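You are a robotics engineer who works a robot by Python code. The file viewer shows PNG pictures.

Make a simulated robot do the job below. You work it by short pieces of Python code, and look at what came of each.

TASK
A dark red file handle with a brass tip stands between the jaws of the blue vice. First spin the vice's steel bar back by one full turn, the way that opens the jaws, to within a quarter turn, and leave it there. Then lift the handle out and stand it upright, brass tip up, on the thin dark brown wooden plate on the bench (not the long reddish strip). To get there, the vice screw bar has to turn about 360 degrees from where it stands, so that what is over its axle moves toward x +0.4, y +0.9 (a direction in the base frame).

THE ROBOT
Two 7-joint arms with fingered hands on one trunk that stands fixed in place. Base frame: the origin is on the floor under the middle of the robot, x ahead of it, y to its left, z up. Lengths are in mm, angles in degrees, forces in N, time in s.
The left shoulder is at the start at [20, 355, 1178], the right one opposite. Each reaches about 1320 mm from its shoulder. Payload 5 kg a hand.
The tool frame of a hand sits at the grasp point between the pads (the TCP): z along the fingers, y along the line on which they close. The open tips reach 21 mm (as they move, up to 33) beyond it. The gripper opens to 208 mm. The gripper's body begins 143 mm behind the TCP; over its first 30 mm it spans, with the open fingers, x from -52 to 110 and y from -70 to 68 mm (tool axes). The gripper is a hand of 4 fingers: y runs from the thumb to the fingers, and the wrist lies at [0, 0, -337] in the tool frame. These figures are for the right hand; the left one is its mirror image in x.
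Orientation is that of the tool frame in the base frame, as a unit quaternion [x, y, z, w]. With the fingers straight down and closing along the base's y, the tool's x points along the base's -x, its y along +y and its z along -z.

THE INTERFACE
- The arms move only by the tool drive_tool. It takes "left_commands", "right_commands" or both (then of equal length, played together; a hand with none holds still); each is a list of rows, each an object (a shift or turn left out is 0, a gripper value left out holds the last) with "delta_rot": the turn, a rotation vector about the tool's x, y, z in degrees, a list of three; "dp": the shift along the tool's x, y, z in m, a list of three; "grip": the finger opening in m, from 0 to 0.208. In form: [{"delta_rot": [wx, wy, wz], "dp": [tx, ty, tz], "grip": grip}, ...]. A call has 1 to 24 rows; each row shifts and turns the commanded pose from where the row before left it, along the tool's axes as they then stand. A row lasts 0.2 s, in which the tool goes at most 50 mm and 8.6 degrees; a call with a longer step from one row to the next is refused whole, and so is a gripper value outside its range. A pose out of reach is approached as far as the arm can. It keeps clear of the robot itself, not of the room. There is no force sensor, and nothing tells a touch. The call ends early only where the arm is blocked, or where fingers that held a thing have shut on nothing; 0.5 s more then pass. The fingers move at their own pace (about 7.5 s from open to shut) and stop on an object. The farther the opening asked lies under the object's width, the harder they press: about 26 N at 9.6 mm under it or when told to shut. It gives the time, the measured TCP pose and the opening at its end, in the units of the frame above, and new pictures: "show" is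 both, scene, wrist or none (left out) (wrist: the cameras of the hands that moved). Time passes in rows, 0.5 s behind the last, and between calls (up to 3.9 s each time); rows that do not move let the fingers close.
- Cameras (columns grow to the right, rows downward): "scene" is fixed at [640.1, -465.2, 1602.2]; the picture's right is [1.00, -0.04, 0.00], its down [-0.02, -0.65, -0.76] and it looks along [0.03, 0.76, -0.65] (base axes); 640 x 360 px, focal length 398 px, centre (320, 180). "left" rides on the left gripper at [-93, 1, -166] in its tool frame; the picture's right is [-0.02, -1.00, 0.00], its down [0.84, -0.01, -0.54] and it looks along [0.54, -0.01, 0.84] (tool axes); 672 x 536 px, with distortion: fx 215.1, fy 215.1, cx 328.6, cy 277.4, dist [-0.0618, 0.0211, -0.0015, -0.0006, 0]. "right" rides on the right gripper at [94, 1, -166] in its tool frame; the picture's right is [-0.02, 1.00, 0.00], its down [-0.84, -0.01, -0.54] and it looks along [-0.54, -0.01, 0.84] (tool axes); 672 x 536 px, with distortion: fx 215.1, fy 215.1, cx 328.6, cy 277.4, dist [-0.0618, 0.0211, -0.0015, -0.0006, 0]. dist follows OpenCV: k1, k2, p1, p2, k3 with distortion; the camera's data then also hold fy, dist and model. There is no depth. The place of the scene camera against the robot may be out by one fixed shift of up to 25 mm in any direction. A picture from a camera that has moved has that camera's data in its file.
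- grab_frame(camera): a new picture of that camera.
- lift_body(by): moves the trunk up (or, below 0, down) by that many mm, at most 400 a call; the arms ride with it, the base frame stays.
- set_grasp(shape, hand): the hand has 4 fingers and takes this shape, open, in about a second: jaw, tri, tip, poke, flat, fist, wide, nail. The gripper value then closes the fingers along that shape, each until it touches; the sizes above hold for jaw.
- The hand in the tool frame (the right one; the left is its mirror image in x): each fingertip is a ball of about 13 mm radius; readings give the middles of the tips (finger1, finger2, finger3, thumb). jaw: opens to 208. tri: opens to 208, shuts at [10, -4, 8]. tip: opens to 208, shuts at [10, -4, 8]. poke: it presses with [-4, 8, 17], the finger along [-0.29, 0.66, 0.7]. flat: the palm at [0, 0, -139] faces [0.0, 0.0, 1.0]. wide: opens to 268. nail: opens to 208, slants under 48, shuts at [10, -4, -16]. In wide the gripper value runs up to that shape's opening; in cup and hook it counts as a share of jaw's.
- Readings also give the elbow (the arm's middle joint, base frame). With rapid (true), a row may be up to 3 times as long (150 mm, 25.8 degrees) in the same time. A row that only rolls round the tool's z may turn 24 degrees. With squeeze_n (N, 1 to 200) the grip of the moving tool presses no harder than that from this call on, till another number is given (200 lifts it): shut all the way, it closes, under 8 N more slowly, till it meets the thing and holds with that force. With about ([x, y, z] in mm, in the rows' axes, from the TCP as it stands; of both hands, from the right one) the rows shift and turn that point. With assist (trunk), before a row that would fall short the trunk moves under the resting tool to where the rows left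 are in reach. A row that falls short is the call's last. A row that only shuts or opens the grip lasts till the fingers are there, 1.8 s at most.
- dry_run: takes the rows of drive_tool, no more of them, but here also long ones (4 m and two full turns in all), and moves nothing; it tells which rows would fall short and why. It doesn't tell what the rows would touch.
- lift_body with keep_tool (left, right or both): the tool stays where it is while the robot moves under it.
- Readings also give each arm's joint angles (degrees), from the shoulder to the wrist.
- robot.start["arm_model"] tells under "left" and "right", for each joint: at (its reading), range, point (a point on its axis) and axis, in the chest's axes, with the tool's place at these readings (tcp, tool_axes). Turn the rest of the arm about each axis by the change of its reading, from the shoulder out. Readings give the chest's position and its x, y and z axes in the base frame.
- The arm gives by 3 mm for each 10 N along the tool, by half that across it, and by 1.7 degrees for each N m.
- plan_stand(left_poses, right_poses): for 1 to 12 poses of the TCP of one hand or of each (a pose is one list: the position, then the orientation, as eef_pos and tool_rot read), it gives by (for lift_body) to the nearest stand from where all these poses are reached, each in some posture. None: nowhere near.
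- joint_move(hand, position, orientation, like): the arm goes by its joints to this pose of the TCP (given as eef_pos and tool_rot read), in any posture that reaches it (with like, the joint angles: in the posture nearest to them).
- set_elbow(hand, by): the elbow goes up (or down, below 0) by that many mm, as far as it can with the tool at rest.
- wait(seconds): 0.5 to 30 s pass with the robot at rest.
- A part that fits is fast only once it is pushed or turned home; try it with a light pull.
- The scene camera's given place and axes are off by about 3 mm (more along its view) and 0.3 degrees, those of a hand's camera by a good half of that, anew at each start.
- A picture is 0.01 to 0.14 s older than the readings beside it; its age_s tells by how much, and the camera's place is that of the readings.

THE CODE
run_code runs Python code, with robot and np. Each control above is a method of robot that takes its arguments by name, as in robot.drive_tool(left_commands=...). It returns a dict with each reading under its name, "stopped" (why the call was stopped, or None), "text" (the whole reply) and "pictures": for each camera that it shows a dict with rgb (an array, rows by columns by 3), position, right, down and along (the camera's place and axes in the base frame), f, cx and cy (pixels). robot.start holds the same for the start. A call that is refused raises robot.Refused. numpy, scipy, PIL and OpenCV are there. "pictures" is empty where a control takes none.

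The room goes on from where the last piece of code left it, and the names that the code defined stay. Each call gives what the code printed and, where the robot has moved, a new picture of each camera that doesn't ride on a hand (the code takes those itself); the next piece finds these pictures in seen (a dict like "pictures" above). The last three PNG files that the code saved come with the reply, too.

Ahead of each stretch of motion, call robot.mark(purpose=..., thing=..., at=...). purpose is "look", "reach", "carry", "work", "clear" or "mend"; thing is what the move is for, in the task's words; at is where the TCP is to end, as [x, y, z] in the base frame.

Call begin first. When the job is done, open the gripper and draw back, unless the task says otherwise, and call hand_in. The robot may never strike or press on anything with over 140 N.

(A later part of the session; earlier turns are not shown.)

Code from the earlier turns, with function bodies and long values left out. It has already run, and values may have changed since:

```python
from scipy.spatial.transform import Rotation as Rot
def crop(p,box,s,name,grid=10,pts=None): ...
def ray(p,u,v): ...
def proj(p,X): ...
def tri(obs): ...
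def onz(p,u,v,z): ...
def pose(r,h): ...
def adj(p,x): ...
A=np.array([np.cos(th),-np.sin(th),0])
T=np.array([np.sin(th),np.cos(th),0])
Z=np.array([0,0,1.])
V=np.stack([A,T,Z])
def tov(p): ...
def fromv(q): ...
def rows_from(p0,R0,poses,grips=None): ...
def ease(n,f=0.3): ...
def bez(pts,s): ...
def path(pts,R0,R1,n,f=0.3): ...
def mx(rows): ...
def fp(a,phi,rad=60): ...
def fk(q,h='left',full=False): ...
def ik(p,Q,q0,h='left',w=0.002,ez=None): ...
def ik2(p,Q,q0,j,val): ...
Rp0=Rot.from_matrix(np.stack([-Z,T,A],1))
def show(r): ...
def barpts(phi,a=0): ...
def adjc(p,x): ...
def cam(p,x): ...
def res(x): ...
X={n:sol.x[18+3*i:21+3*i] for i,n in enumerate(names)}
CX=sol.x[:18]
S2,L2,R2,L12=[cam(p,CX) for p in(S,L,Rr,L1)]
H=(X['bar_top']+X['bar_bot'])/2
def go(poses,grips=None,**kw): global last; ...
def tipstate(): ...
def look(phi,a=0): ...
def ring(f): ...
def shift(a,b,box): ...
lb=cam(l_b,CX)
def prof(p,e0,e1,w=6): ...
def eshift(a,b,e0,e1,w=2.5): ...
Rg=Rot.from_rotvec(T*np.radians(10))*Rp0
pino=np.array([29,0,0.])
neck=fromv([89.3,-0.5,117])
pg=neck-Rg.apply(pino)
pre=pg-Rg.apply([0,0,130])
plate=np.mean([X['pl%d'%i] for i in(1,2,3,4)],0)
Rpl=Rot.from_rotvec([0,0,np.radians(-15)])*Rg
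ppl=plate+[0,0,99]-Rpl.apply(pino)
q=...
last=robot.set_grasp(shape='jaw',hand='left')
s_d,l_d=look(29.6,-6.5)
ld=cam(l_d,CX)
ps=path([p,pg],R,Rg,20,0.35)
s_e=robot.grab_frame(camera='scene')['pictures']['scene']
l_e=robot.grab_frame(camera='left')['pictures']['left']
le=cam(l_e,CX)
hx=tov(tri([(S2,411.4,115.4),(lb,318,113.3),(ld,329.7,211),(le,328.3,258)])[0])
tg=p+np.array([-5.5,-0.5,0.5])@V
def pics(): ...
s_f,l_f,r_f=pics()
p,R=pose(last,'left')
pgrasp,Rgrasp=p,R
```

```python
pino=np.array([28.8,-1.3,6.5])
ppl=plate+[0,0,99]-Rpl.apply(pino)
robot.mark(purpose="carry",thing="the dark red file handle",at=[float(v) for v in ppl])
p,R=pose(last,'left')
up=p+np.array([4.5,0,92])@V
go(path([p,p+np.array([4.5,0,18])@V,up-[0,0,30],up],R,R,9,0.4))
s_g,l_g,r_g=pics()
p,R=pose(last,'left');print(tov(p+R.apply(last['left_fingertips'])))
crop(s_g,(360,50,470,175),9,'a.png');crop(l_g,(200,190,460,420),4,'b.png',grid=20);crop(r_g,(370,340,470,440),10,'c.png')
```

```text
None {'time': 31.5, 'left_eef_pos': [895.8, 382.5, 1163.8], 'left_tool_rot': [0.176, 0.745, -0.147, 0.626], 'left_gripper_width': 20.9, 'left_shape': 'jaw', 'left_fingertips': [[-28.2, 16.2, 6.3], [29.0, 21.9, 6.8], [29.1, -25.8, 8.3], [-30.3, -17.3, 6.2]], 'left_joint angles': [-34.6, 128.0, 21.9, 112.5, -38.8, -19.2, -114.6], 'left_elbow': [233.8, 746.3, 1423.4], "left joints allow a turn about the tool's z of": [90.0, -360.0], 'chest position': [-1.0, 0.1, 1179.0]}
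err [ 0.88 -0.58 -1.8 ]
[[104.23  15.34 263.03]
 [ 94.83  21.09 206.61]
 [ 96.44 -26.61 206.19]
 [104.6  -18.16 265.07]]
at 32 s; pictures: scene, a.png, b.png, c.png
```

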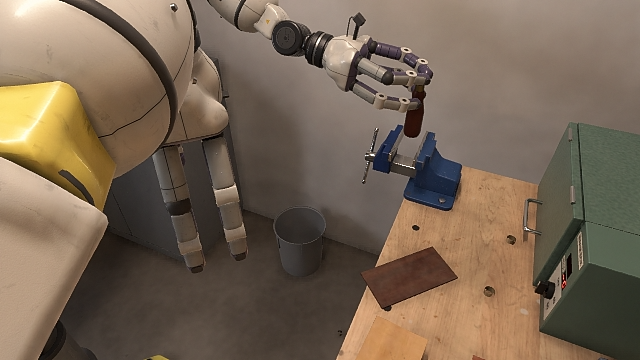

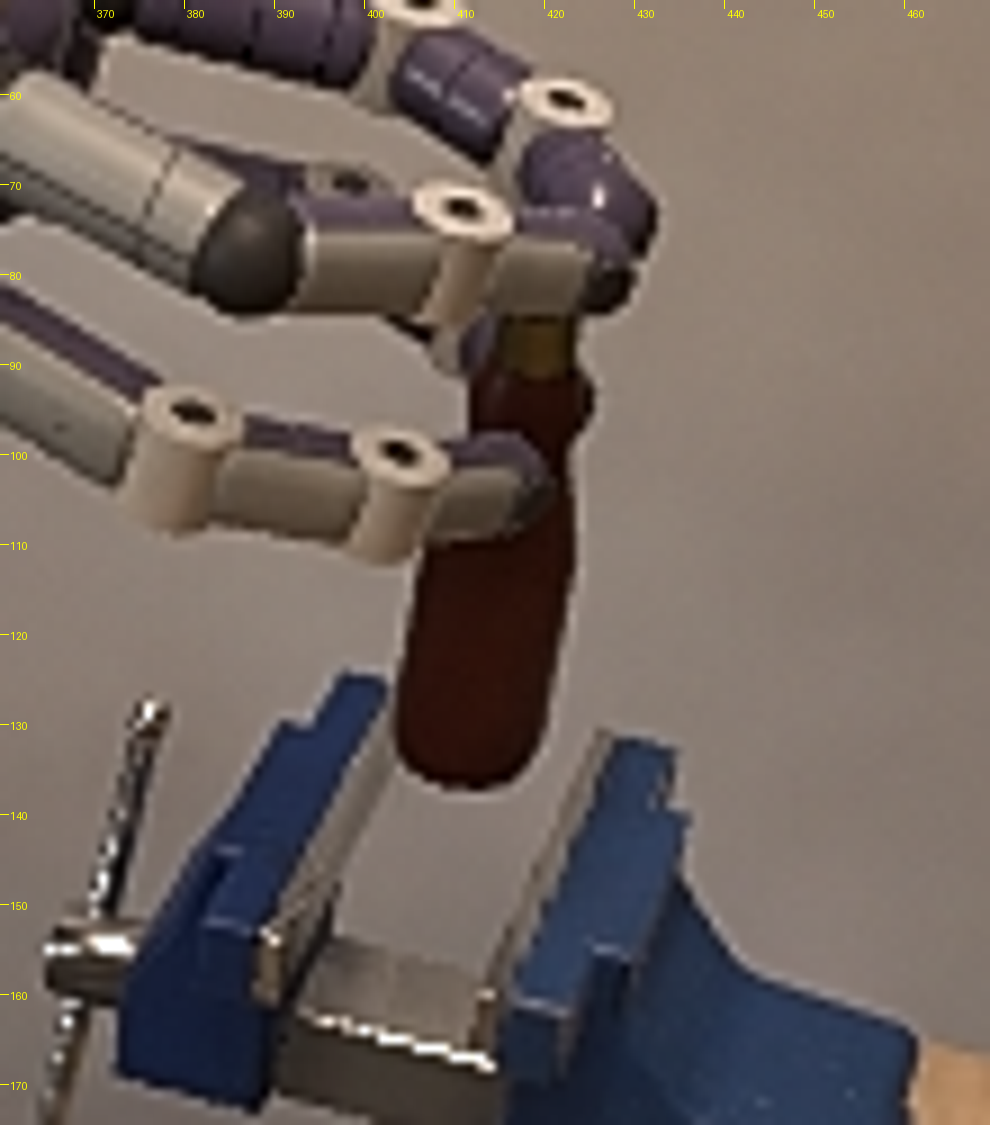

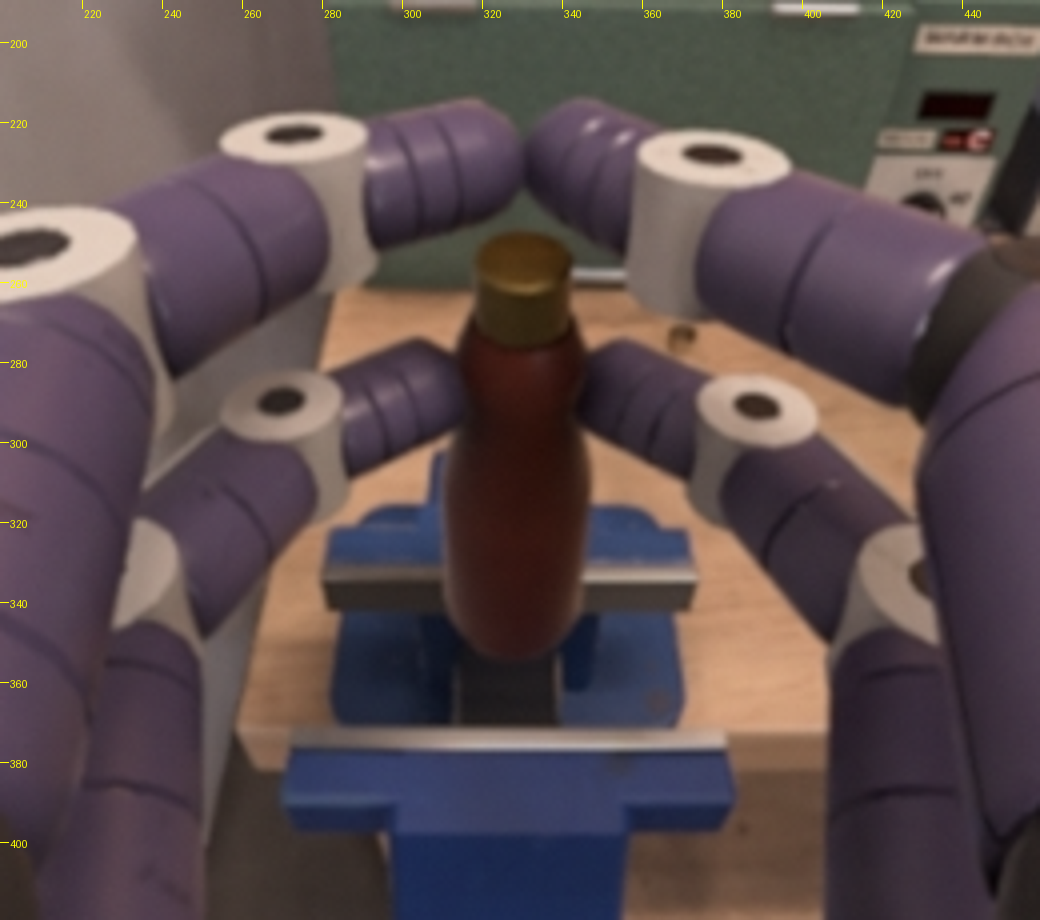

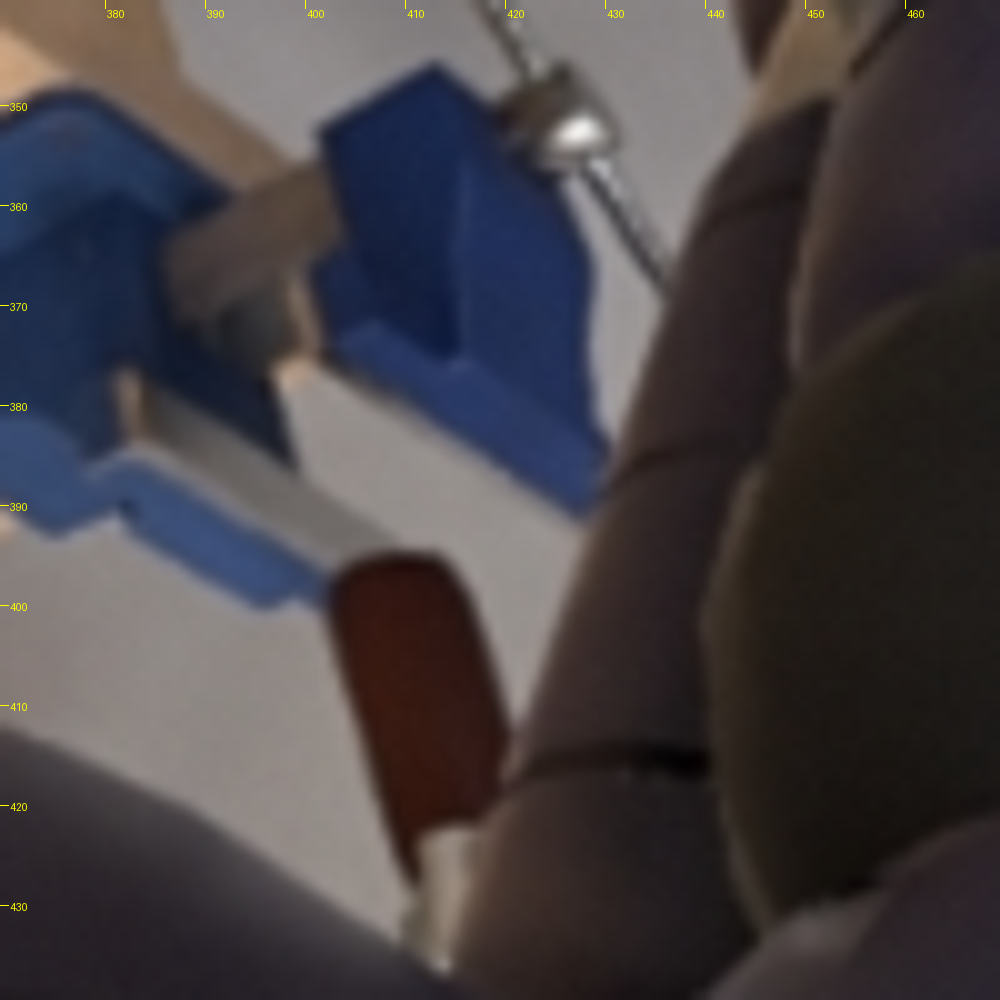

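```python
lg=cam(l_g,CX)
for z in(14,16,18,20,22):
    print(z,tov(onz(S2,405,165.2,H[2]+z))[1].round(1),tov(onz(S2,405,155.7,H[2]+z))[1].round(1),tov(onz(lg,313,365,H[2]+z))[1].round(1),tov(onz(lg,339.5,365,H[2]+z))[1].round(1))
prof_h=[(0,10.7),(16.5,10.7),(16.6,12),(27.5,15.7),(41.5,13.5),(72,21),(95,21.3),(125,20),(140,16)]
def hpts(top,ax):
    ax=ax/np.linalg.norm(ax);u=np.cross(ax,[1,0,0]);u/=np.linalg.norm(u);v=np.cross(ax,u)
    return np.array([top-ax*d+r*(np.cos(t)*u+np.sin(t)*v) for d,r in prof_h for t in np.linspace(0,2*np.pi,24,endpoint=False)])
p,R=pose(last,'left')
top=onz(lg,330.5,255.2,H[2]+157.4+p[2]-pgrasp[2]);print(tov(top))
hp=hpts(top,Z)
rg=adjc(r_g,CX[12:18])
crop(s_g,(385,70,450,150),13,'a.png',pts=proj(S2,hp));crop(l_g,(280,235,380,365),8,'b.png',pts=proj(lg,hp));crop(r_g,(385,380,445,440),16,'c.png',pts=proj(rg,hp))
```

```text
14 -16.6 24.2 22.9 -20.7
16 -19.1 21.6 22.8 -20.6
18 -21.6 18.9 22.6 -20.5
20 -24.2 16.3 22.5 -20.4
22 -26.7 13.6 22.4 -20.2
[ 94.26  -2.   247.6 ]
at 32 s; pictures: a.png, b.png, c.png
```

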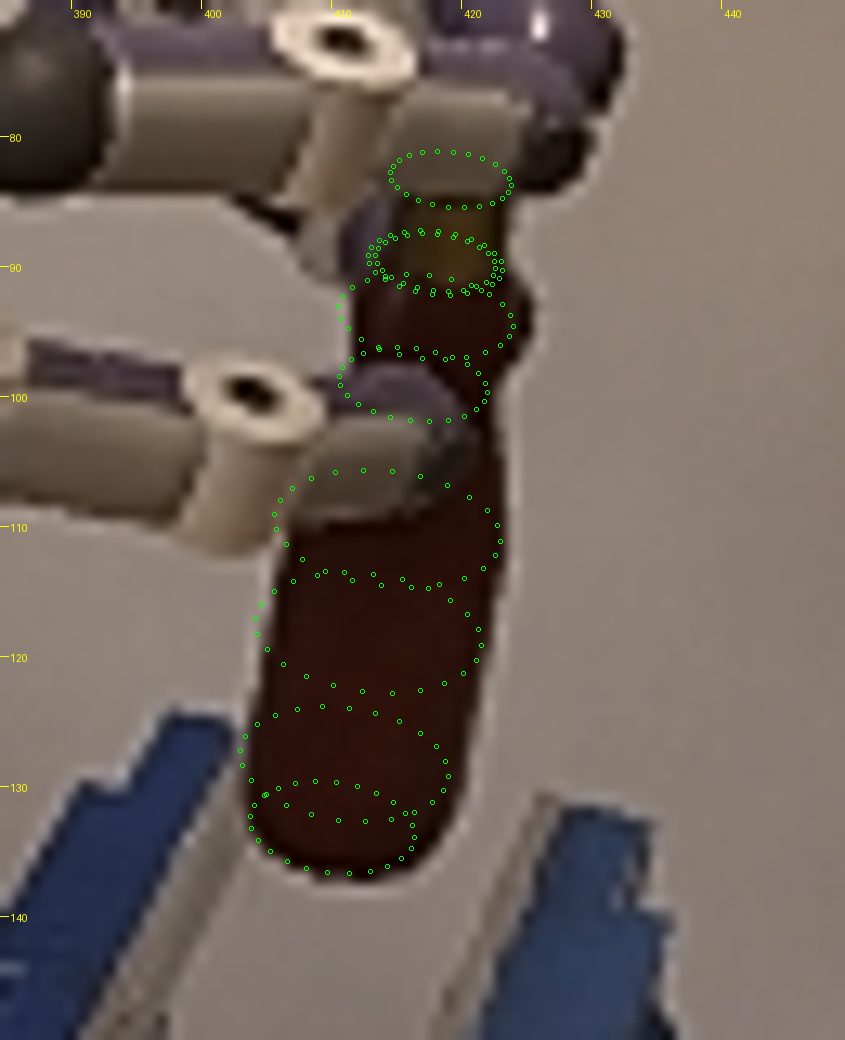

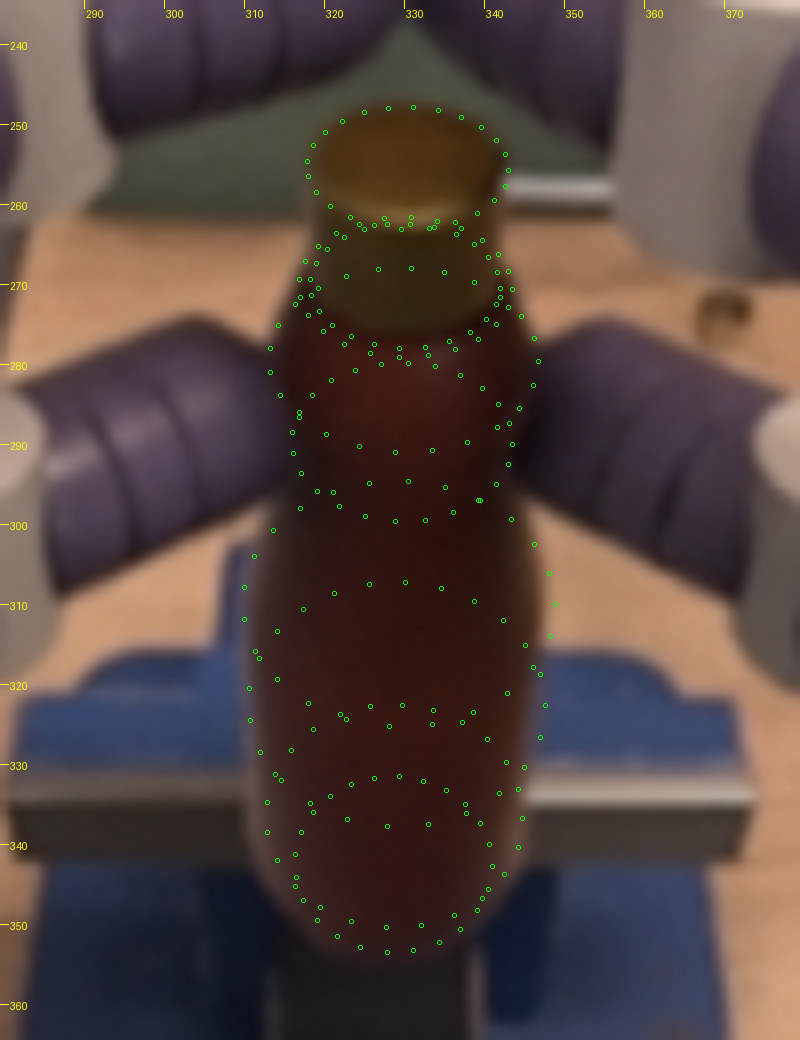

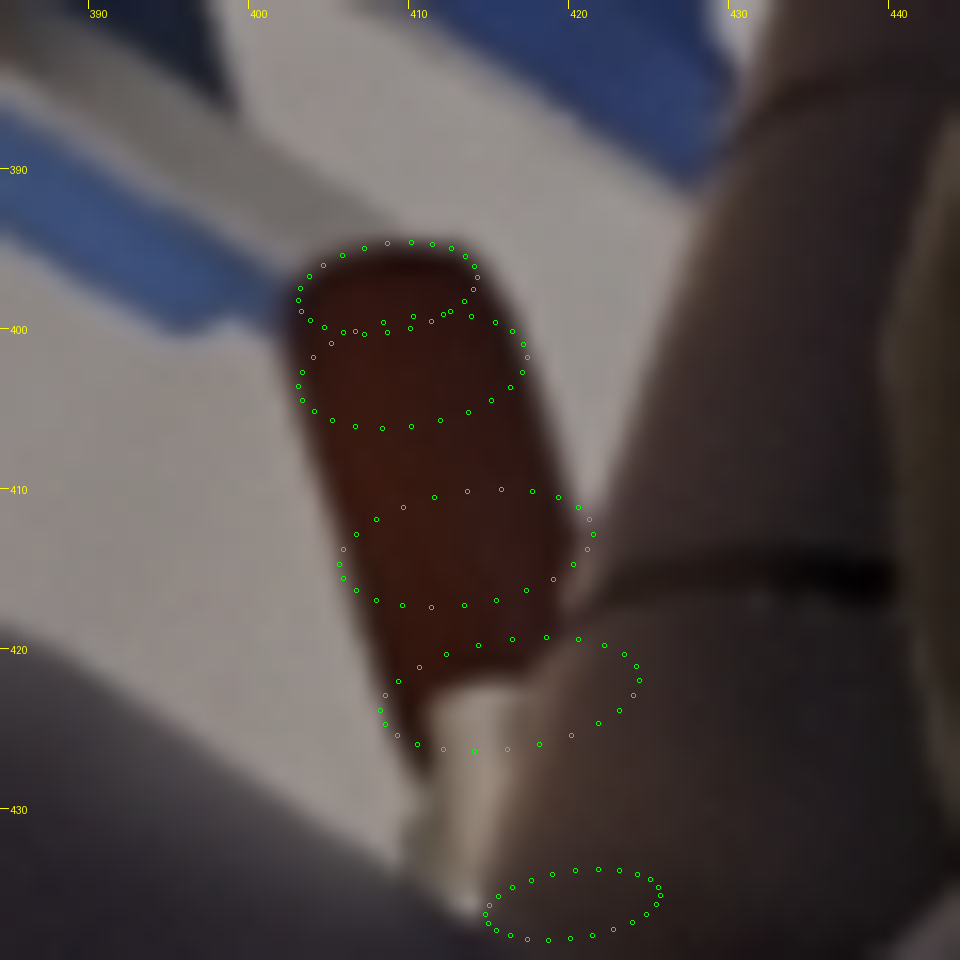

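```python
p,R=pose(last,'left')
boto=R.inv().apply(top+A*1-[0,0,140.3]-p);print(boto)
ppl=plate-Rpl.apply(boto);print(ppl)
robot.mark(purpose="carry",thing="the dark red file handle",at=[float(v) for v in ppl])
hov=ppl+[0,0,12]
ps=path([p,p+np.array([25,-150,8])@V,np.r_[ppl[:2],p[2]],hov],R,Rpl,22,0.35)
print(np.array([tov(a+B.apply(boto)) for a,B in ps[3::3]]),mx(rows_from(p,R,ps)))
go(ps)
def check():
    s,l,r=pics();p,R=pose(last,'left');b=p+R.apply(boto);print('bottom',b);hp=hpts(b+[0,0,140],Z)[::2]
    pl=np.array([X['pl%d'%i] for i in(1,2,3,4)]);hp=np.vstack([hp,pl])
    crop(s,(350,180,470,315),8,'a.png',pts=proj(S2,hp));crop(l,(240,210,420,420),5,'b.png',pts=proj(cam(l,CX),hp));crop(r,(270,290,370,410),9,'c.png',pts=proj(adjc(r,CX[12:18]),hp))
    return s,l,r
s_h,l_h,r_h=check()
```

```text
[126.73  -1.32  24.29]
[ 846.43   57.43 1015.51]
[[ 101.44  -34.85  108.75]
 [ 118.12 -102.14  109.03]
 [ 145.88 -188.9    99.81]
 [ 172.95 -259.9    73.61]
 [ 191.17 -302.88   28.02]
 [ 196.31 -314.4   -12.93]
 [ 196.66 -315.22  -28.99]] (np.float64(30.90097103735713), np.float64(1.0606736195735118))
None {'time': 36.5, 'left_eef_pos': [845.4, 57.0, 1029.7], 'left_tool_rot': [0.27, 0.716, -0.23, 0.601], 'left_gripper_width': 23.2, 'left_shape': 'jaw', 'left_fingertips': [[-29.4, 14.5, 5.9], [28.8, 24.7, 6.9], [28.6, -26.5, 7.1], [-29.3, -17.7, 6.0]], 'left_joint angles': [-62.0, 145.8, 43.1, 115.1, -30.2, -35.1, -128.1], 'left_elbow': [419.6, 621.3, 1358.7], "left joints allow a turn about the tool's z of": [40.0, -310.0], 'chest position': [-1.0, 0.2, 1179.1]}
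err [-1.03 -0.43  2.19]
bottom [845.75  54.09 900.69]
at 37 s; pictures: scene, a.png, b.png, c.png
```

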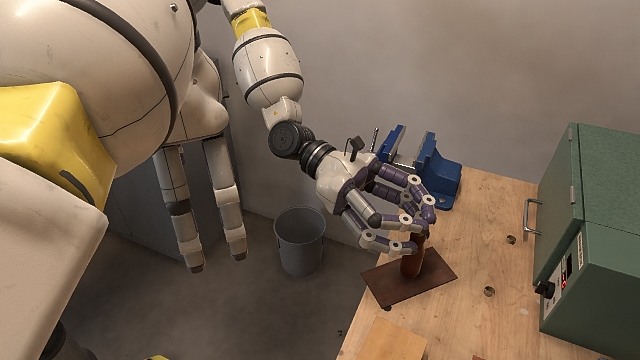

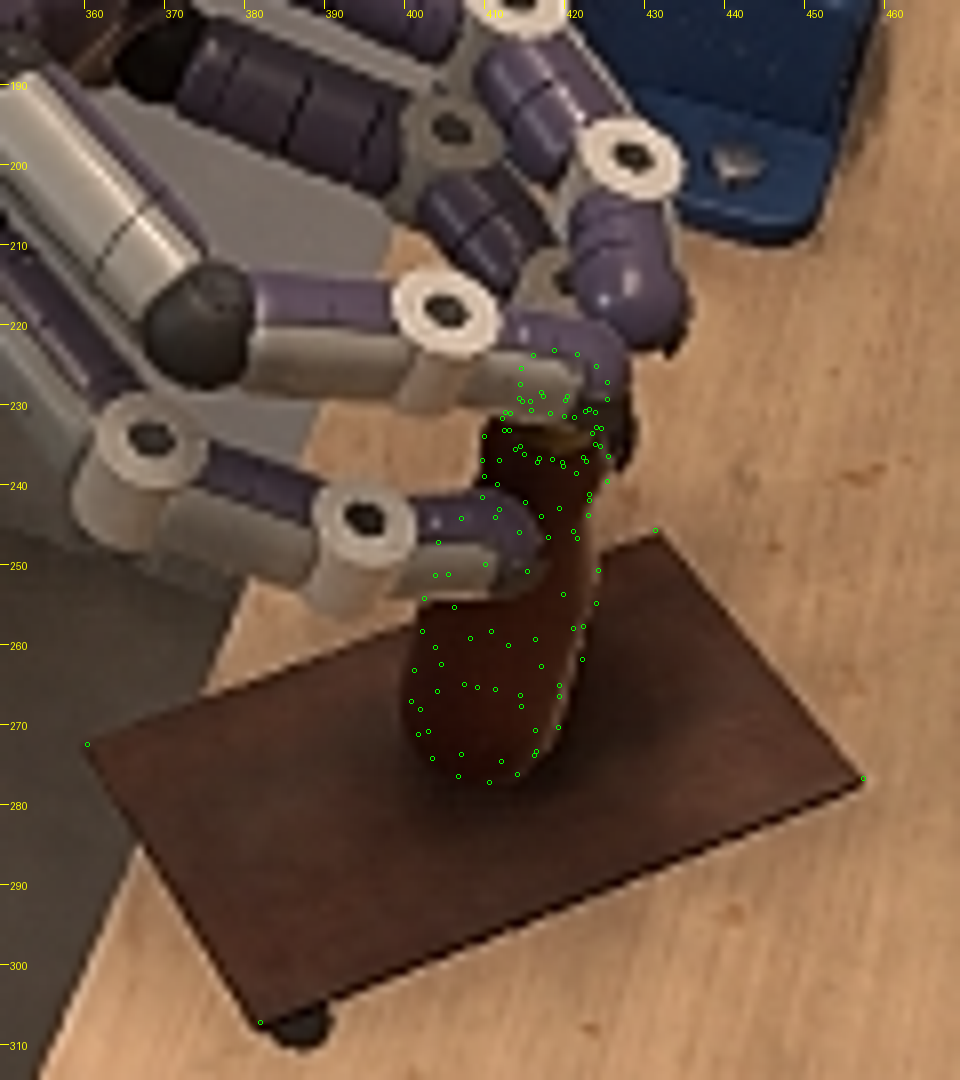

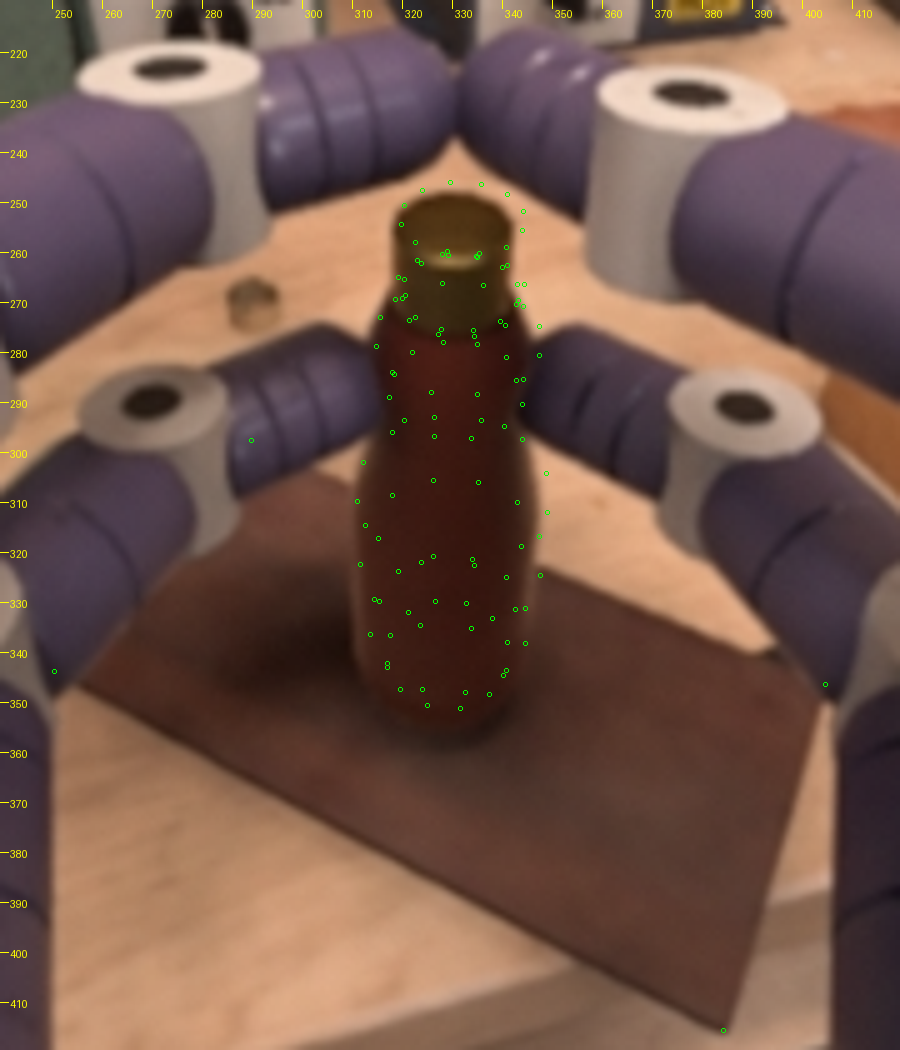

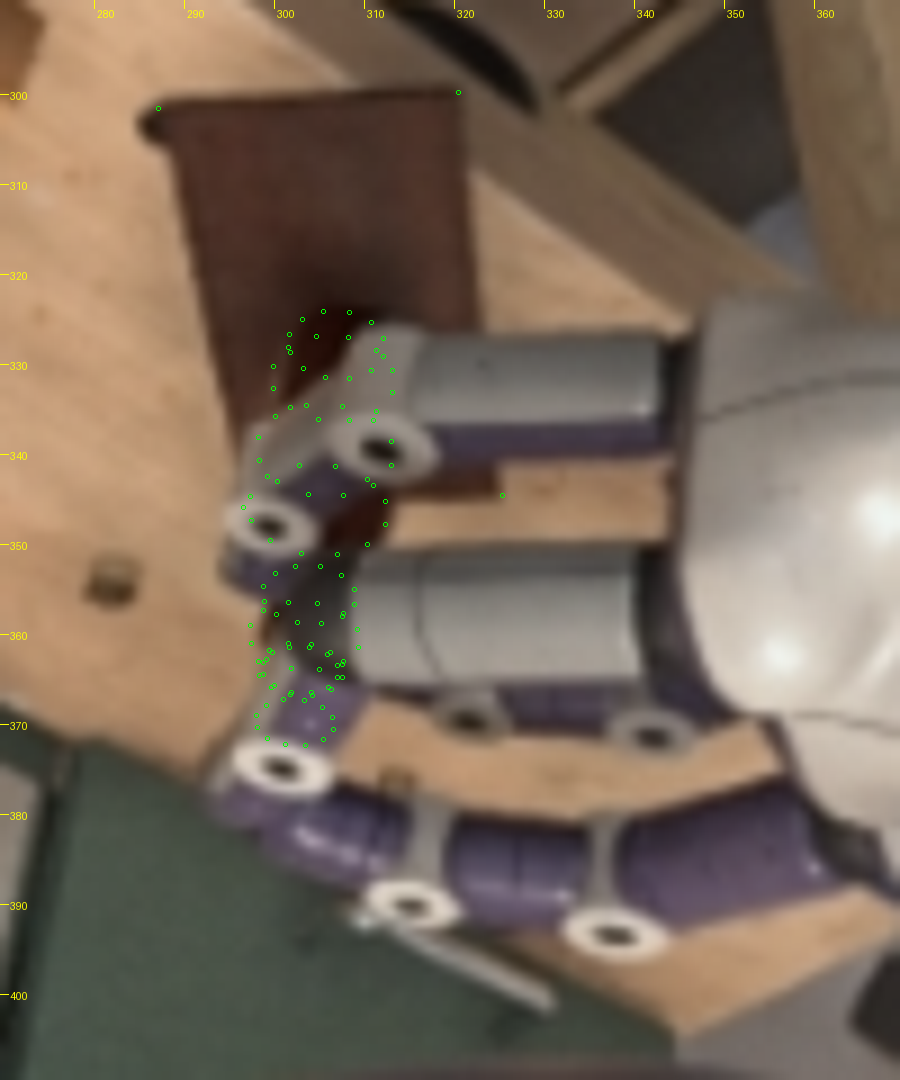

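```python
p,R=pose(last,'left')
ps=[(p-[0,0,d],Rpl) for d in(3,7,10.5,13,14.5,15.7)]
print(robot.dry_run(left_commands=rows_from(p,R,ps))['text'])
go(ps)
s_i,l_i,r_i=check()
print('handle in hand cam',shift(l_h,l_i,(315,245,346,280)),'scene handle',shift(s_h,s_i,(398,258,424,282)),'scene finger',shift(s_h,s_i,(385,236,404,252)))
```

```text
every row is in reach
left fingertips at the last pose, as now bent (base frame): [[857.0, 59.0, 1043.0], [862.0, 74.0, 985.0], [829.0, 37.0, 985.0], [843.0, 42.0, 1044.0]]
None {'time': 38.5, 'left_eef_pos': [845.1, 57.9, 1014.0], 'left_tool_rot': [0.274, 0.715, -0.233, 0.599], 'left_gripper_width': 20.9, 'left_shape': 'jaw', 'left_fingertips': [[-29.1, 10.6, 3.4], [29.5, 22.8, 6.6], [28.7, -26.0, 7.3], [-30.1, -13.9, 4.8]], 'left_joint angles': [-63.7, 145.5, 43.2, 114.5, -32.4, -35.1, -127.4], 'left_elbow': [423.8, 624.8, 1346.8], "left joints allow a turn about the tool's z of": [40.0, -300.0], 'chest position': [-1.1, 0.1, 1179.1]}
err [-0.3  0.9  0. ]
bottom [845.23  55.13 884.99]
handle in hand cam [-0.39 -1.82  1.05] scene handle [-0.88  0.15  0.94] scene finger [-1.03 -0.2   0.95]
at 39 s; pictures: scene, a.png, b.png, c.png
```

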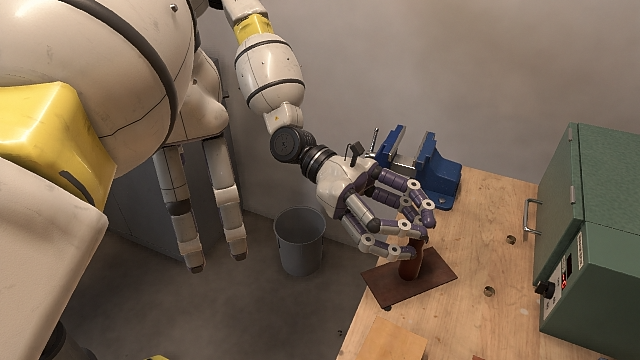

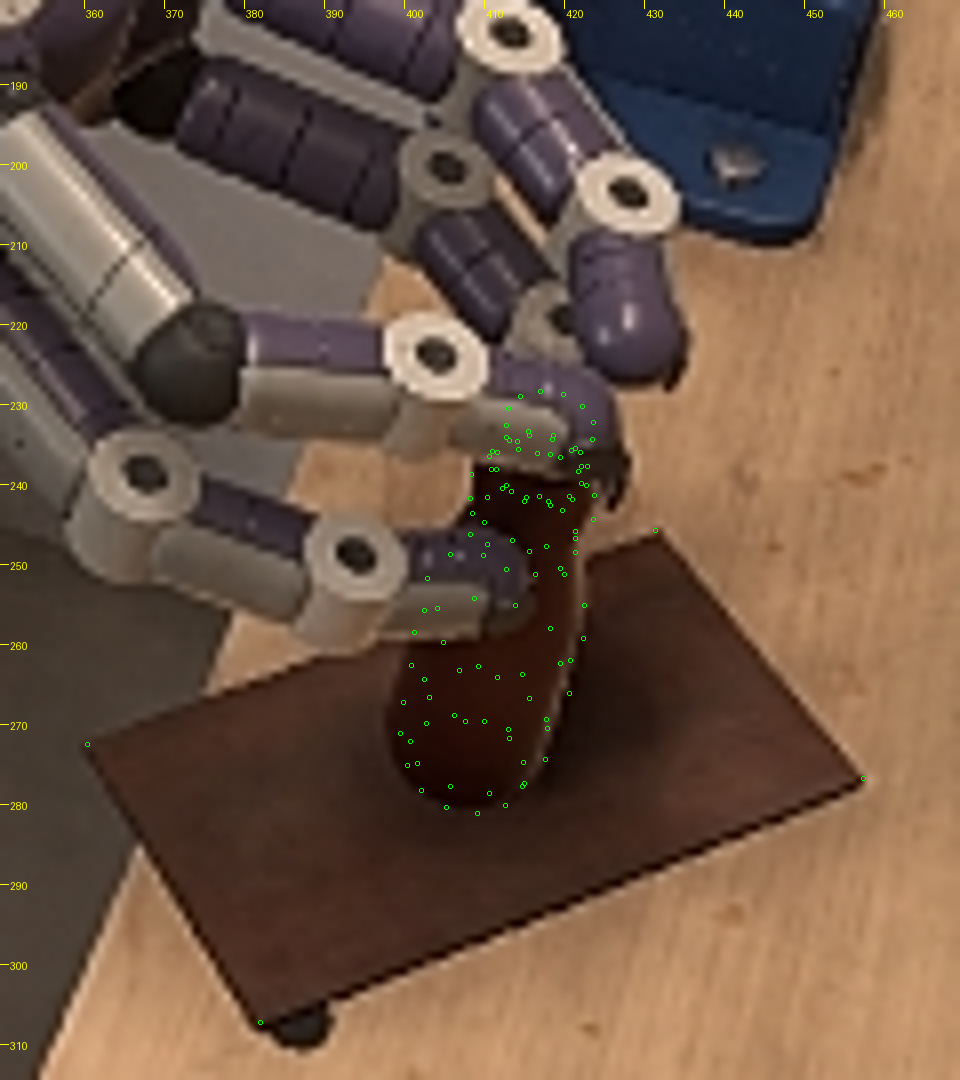

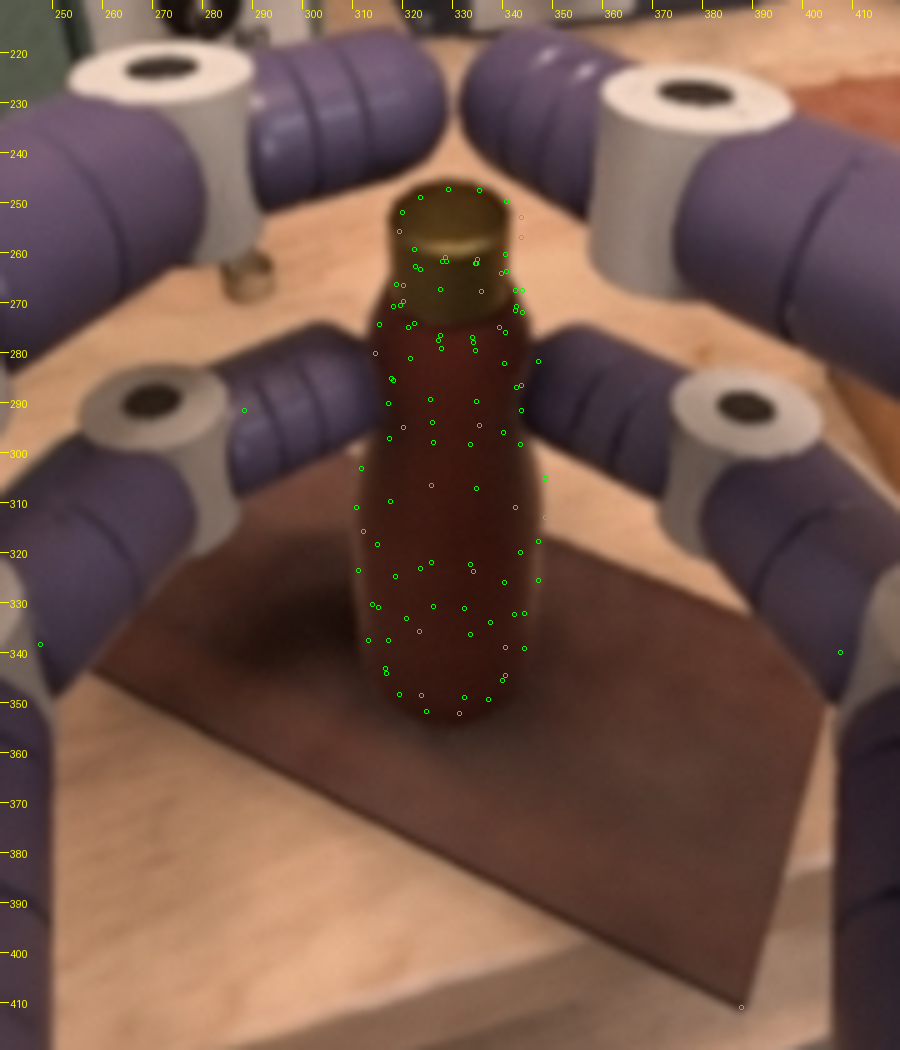

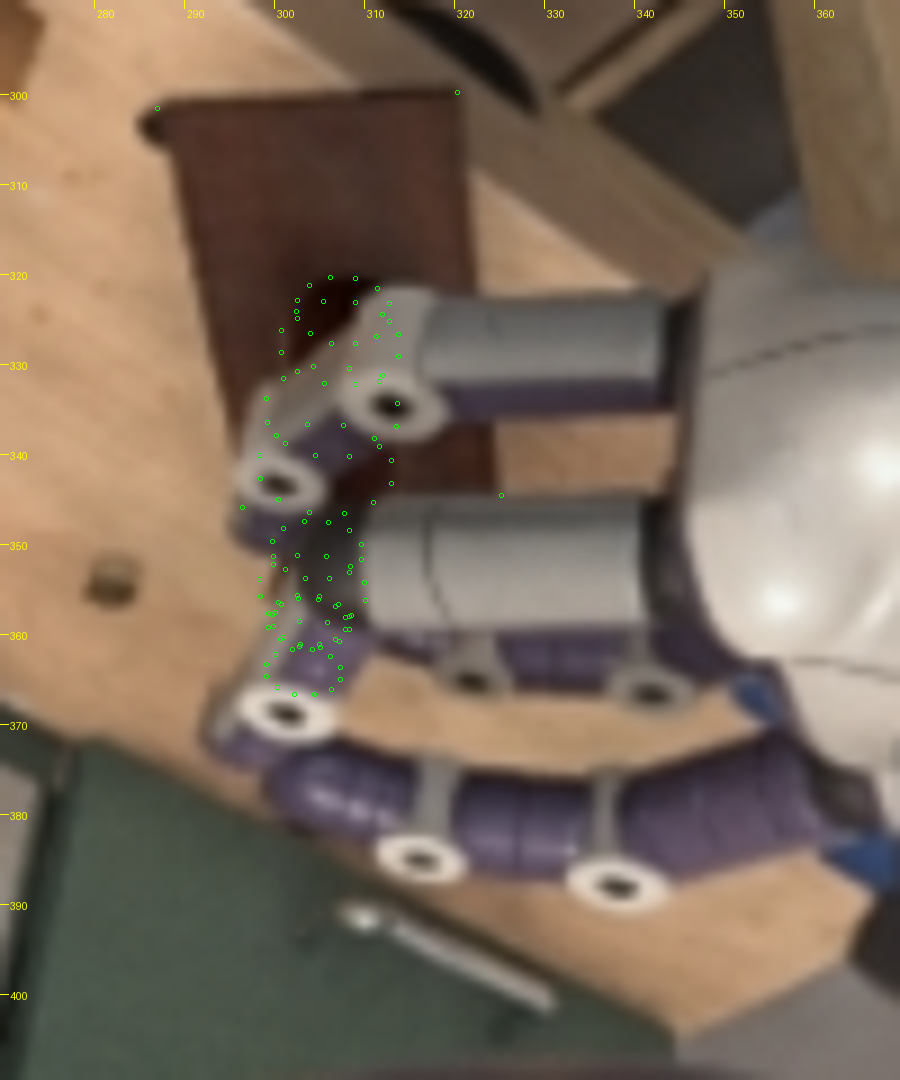

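```python
p,R=pose(last,'left')
back=p-Rpl.apply([0,0,125])+[0,0,45]
robot.mark(purpose="clear",thing="the dark red file handle",at=[float(v) for v in back])
last=robot.drive_tool(left_commands=[{'grip':0.068}]);show(last)
assert last['left_gripper_width']>55
go(path([p,p-Rpl.apply([0,0,70]),back],R,R,9,0.4),[0.11]*9)
s_j,l_j,r_j=pics()
pl=np.array([X['pl%d'%i] for i in(1,2,3,4)])
crop(s_j,(330,105,480,320),5,'a.png',pts=proj(S2,np.vstack([pl,barpts(29.6,-6.5),plate+[0,0,140]])))
crop(l_j,(0,120,480,420),3,'b.png',grid=20,pts=proj(cam(l_j,CX),np.vstack([pl,plate+[0,0,140]])))
crop(r_j,(260,285,380,405),8,'c.png',pts=proj(adjc(r_j,CX[12:18]),np.vstack([pl,plate+[0,0,140]])))
```

```text
None {'time': 39.8, 'left_eef_pos': [845.0, 57.9, 1013.9], 'left_tool_rot': [0.274, 0.716, -0.231, 0.599], 'left_gripper_width': 69.3, 'left_shape': 'jaw', 'left_fingertips': [[-29.9, 46.3, 7.3], [29.5, 47.5, 8.2], [28.7, -46.8, 7.5], [-30.7, -47.4, 8.3]], 'left_joint angles': [-63.6, 145.6, 43.2, 114.6, -32.3, -35.1, -127.5], 'left_elbow': [425.4, 624.8, 1346.6], "left joints allow a turn about the tool's z of": [40.0, -300.0], 'chest position': [-1.0, 0.1, 1179.1]}
None {'time': 41.9, 'left_eef_pos': [752.3, 140.0, 1082.9], 'left_tool_rot': [0.275, 0.716, -0.233, 0.599], 'left_gripper_width': 109.2, 'left_shape': 'jaw', 'left_fingertips': [[-28.7, 67.1, 7.6], [28.9, 67.1, 8.1], [28.2, -68.5, 7.6], [-30.5, -68.4, 7.9]], 'left_joint angles': [-49.7, 132.3, 36.5, 129.4, -30.0, -31.5, -132.1], 'left_elbow': [313.0, 720.3, 1388.5], "left joints allow a turn about the tool's z of": [60.0, -330.0], 'chest position': [-1.0, 0.1, 1179.4]}
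err [-0.89  0.21  2.19]
at 42 s; pictures: scene, a.png, b.png, c.png
```

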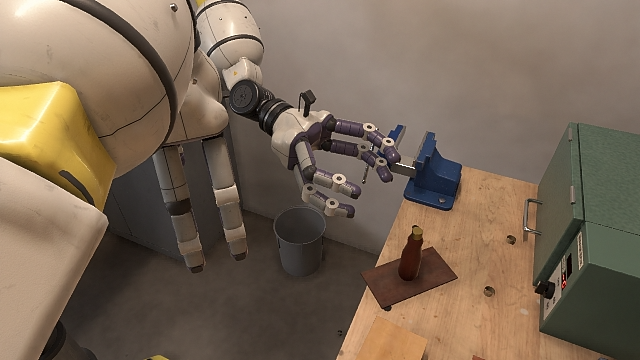

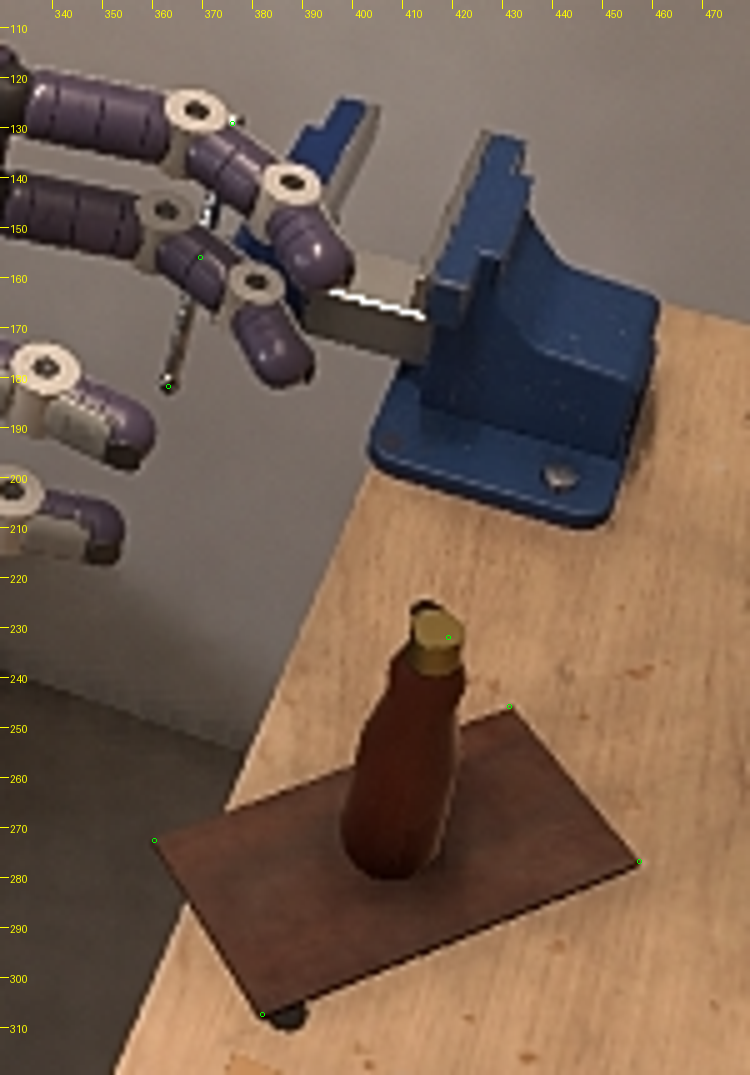

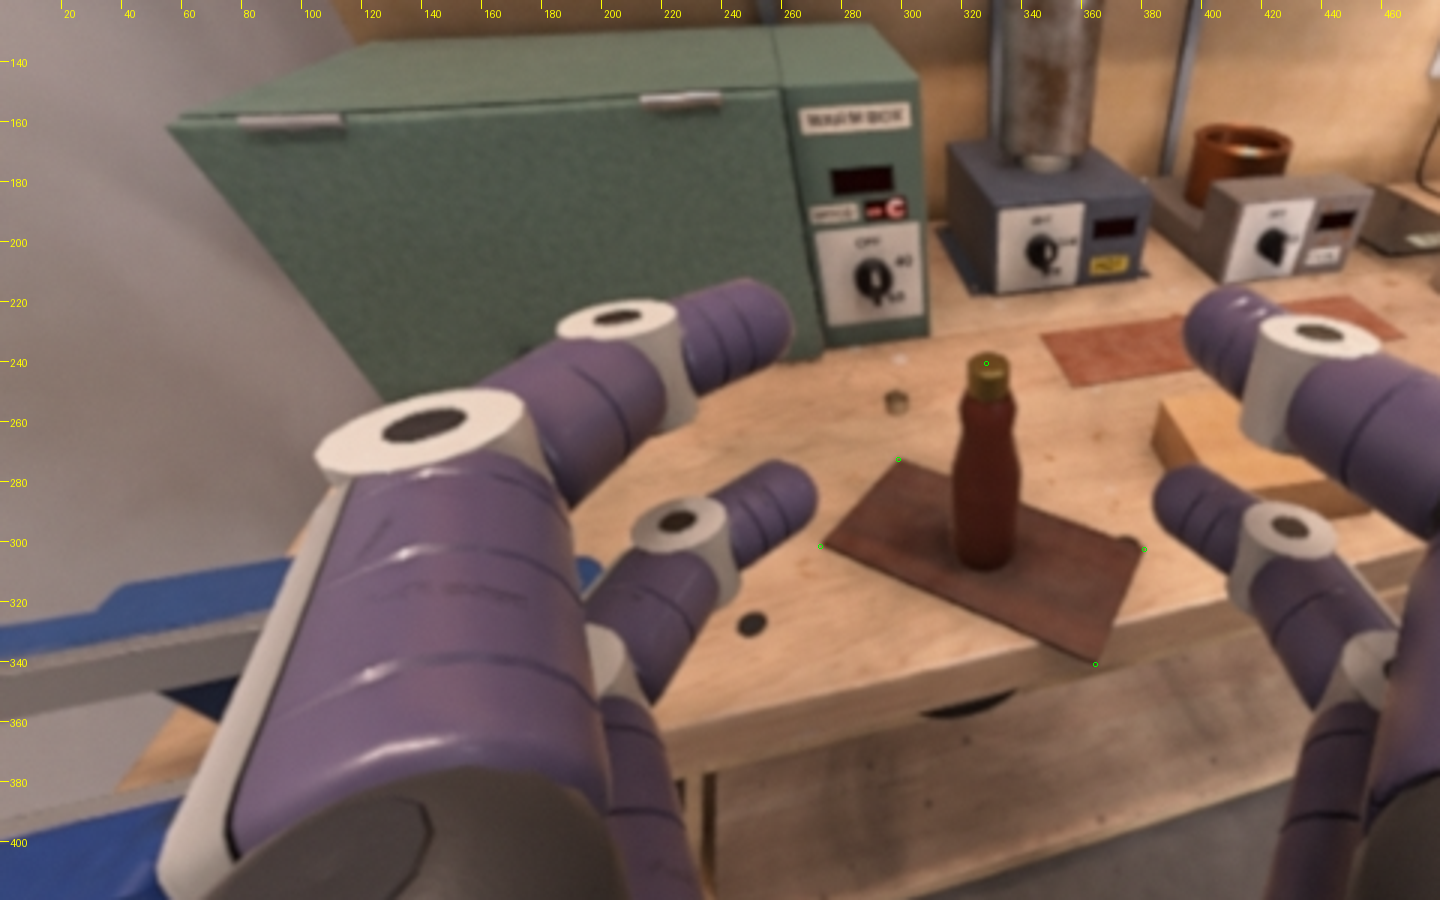

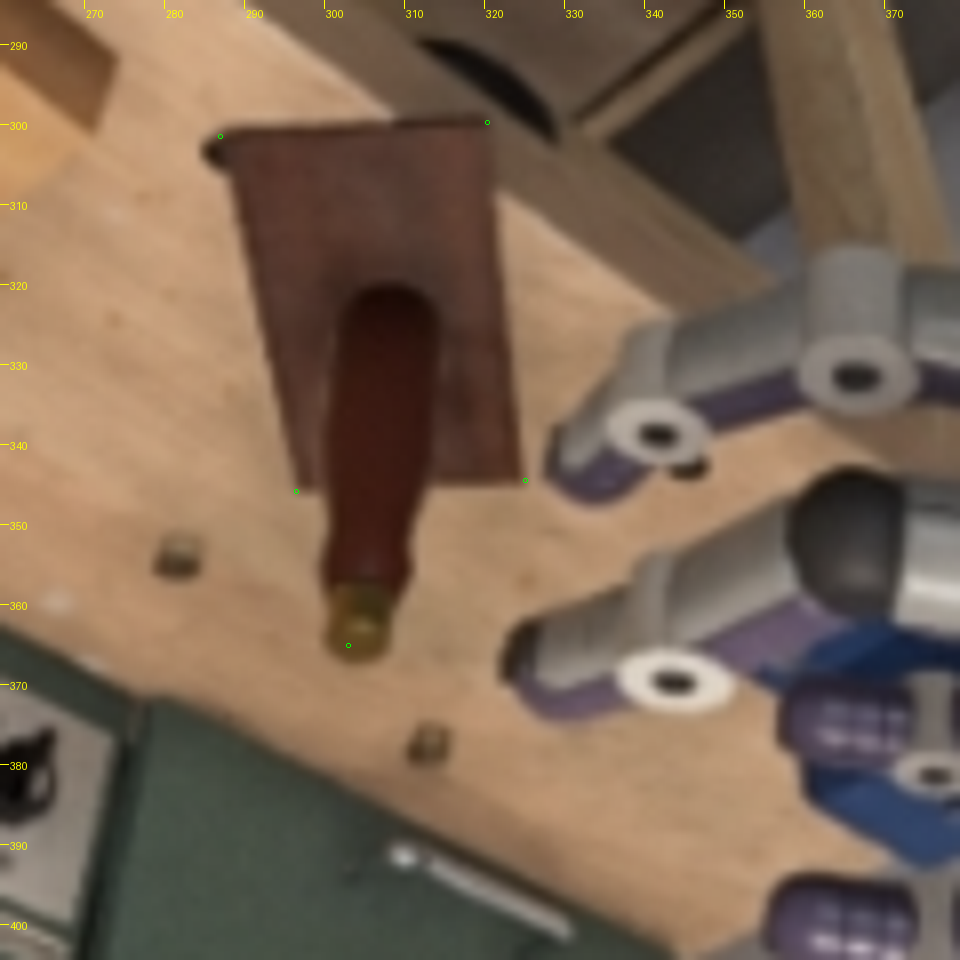

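Request:
hand_in()

```text
Handed in.
```

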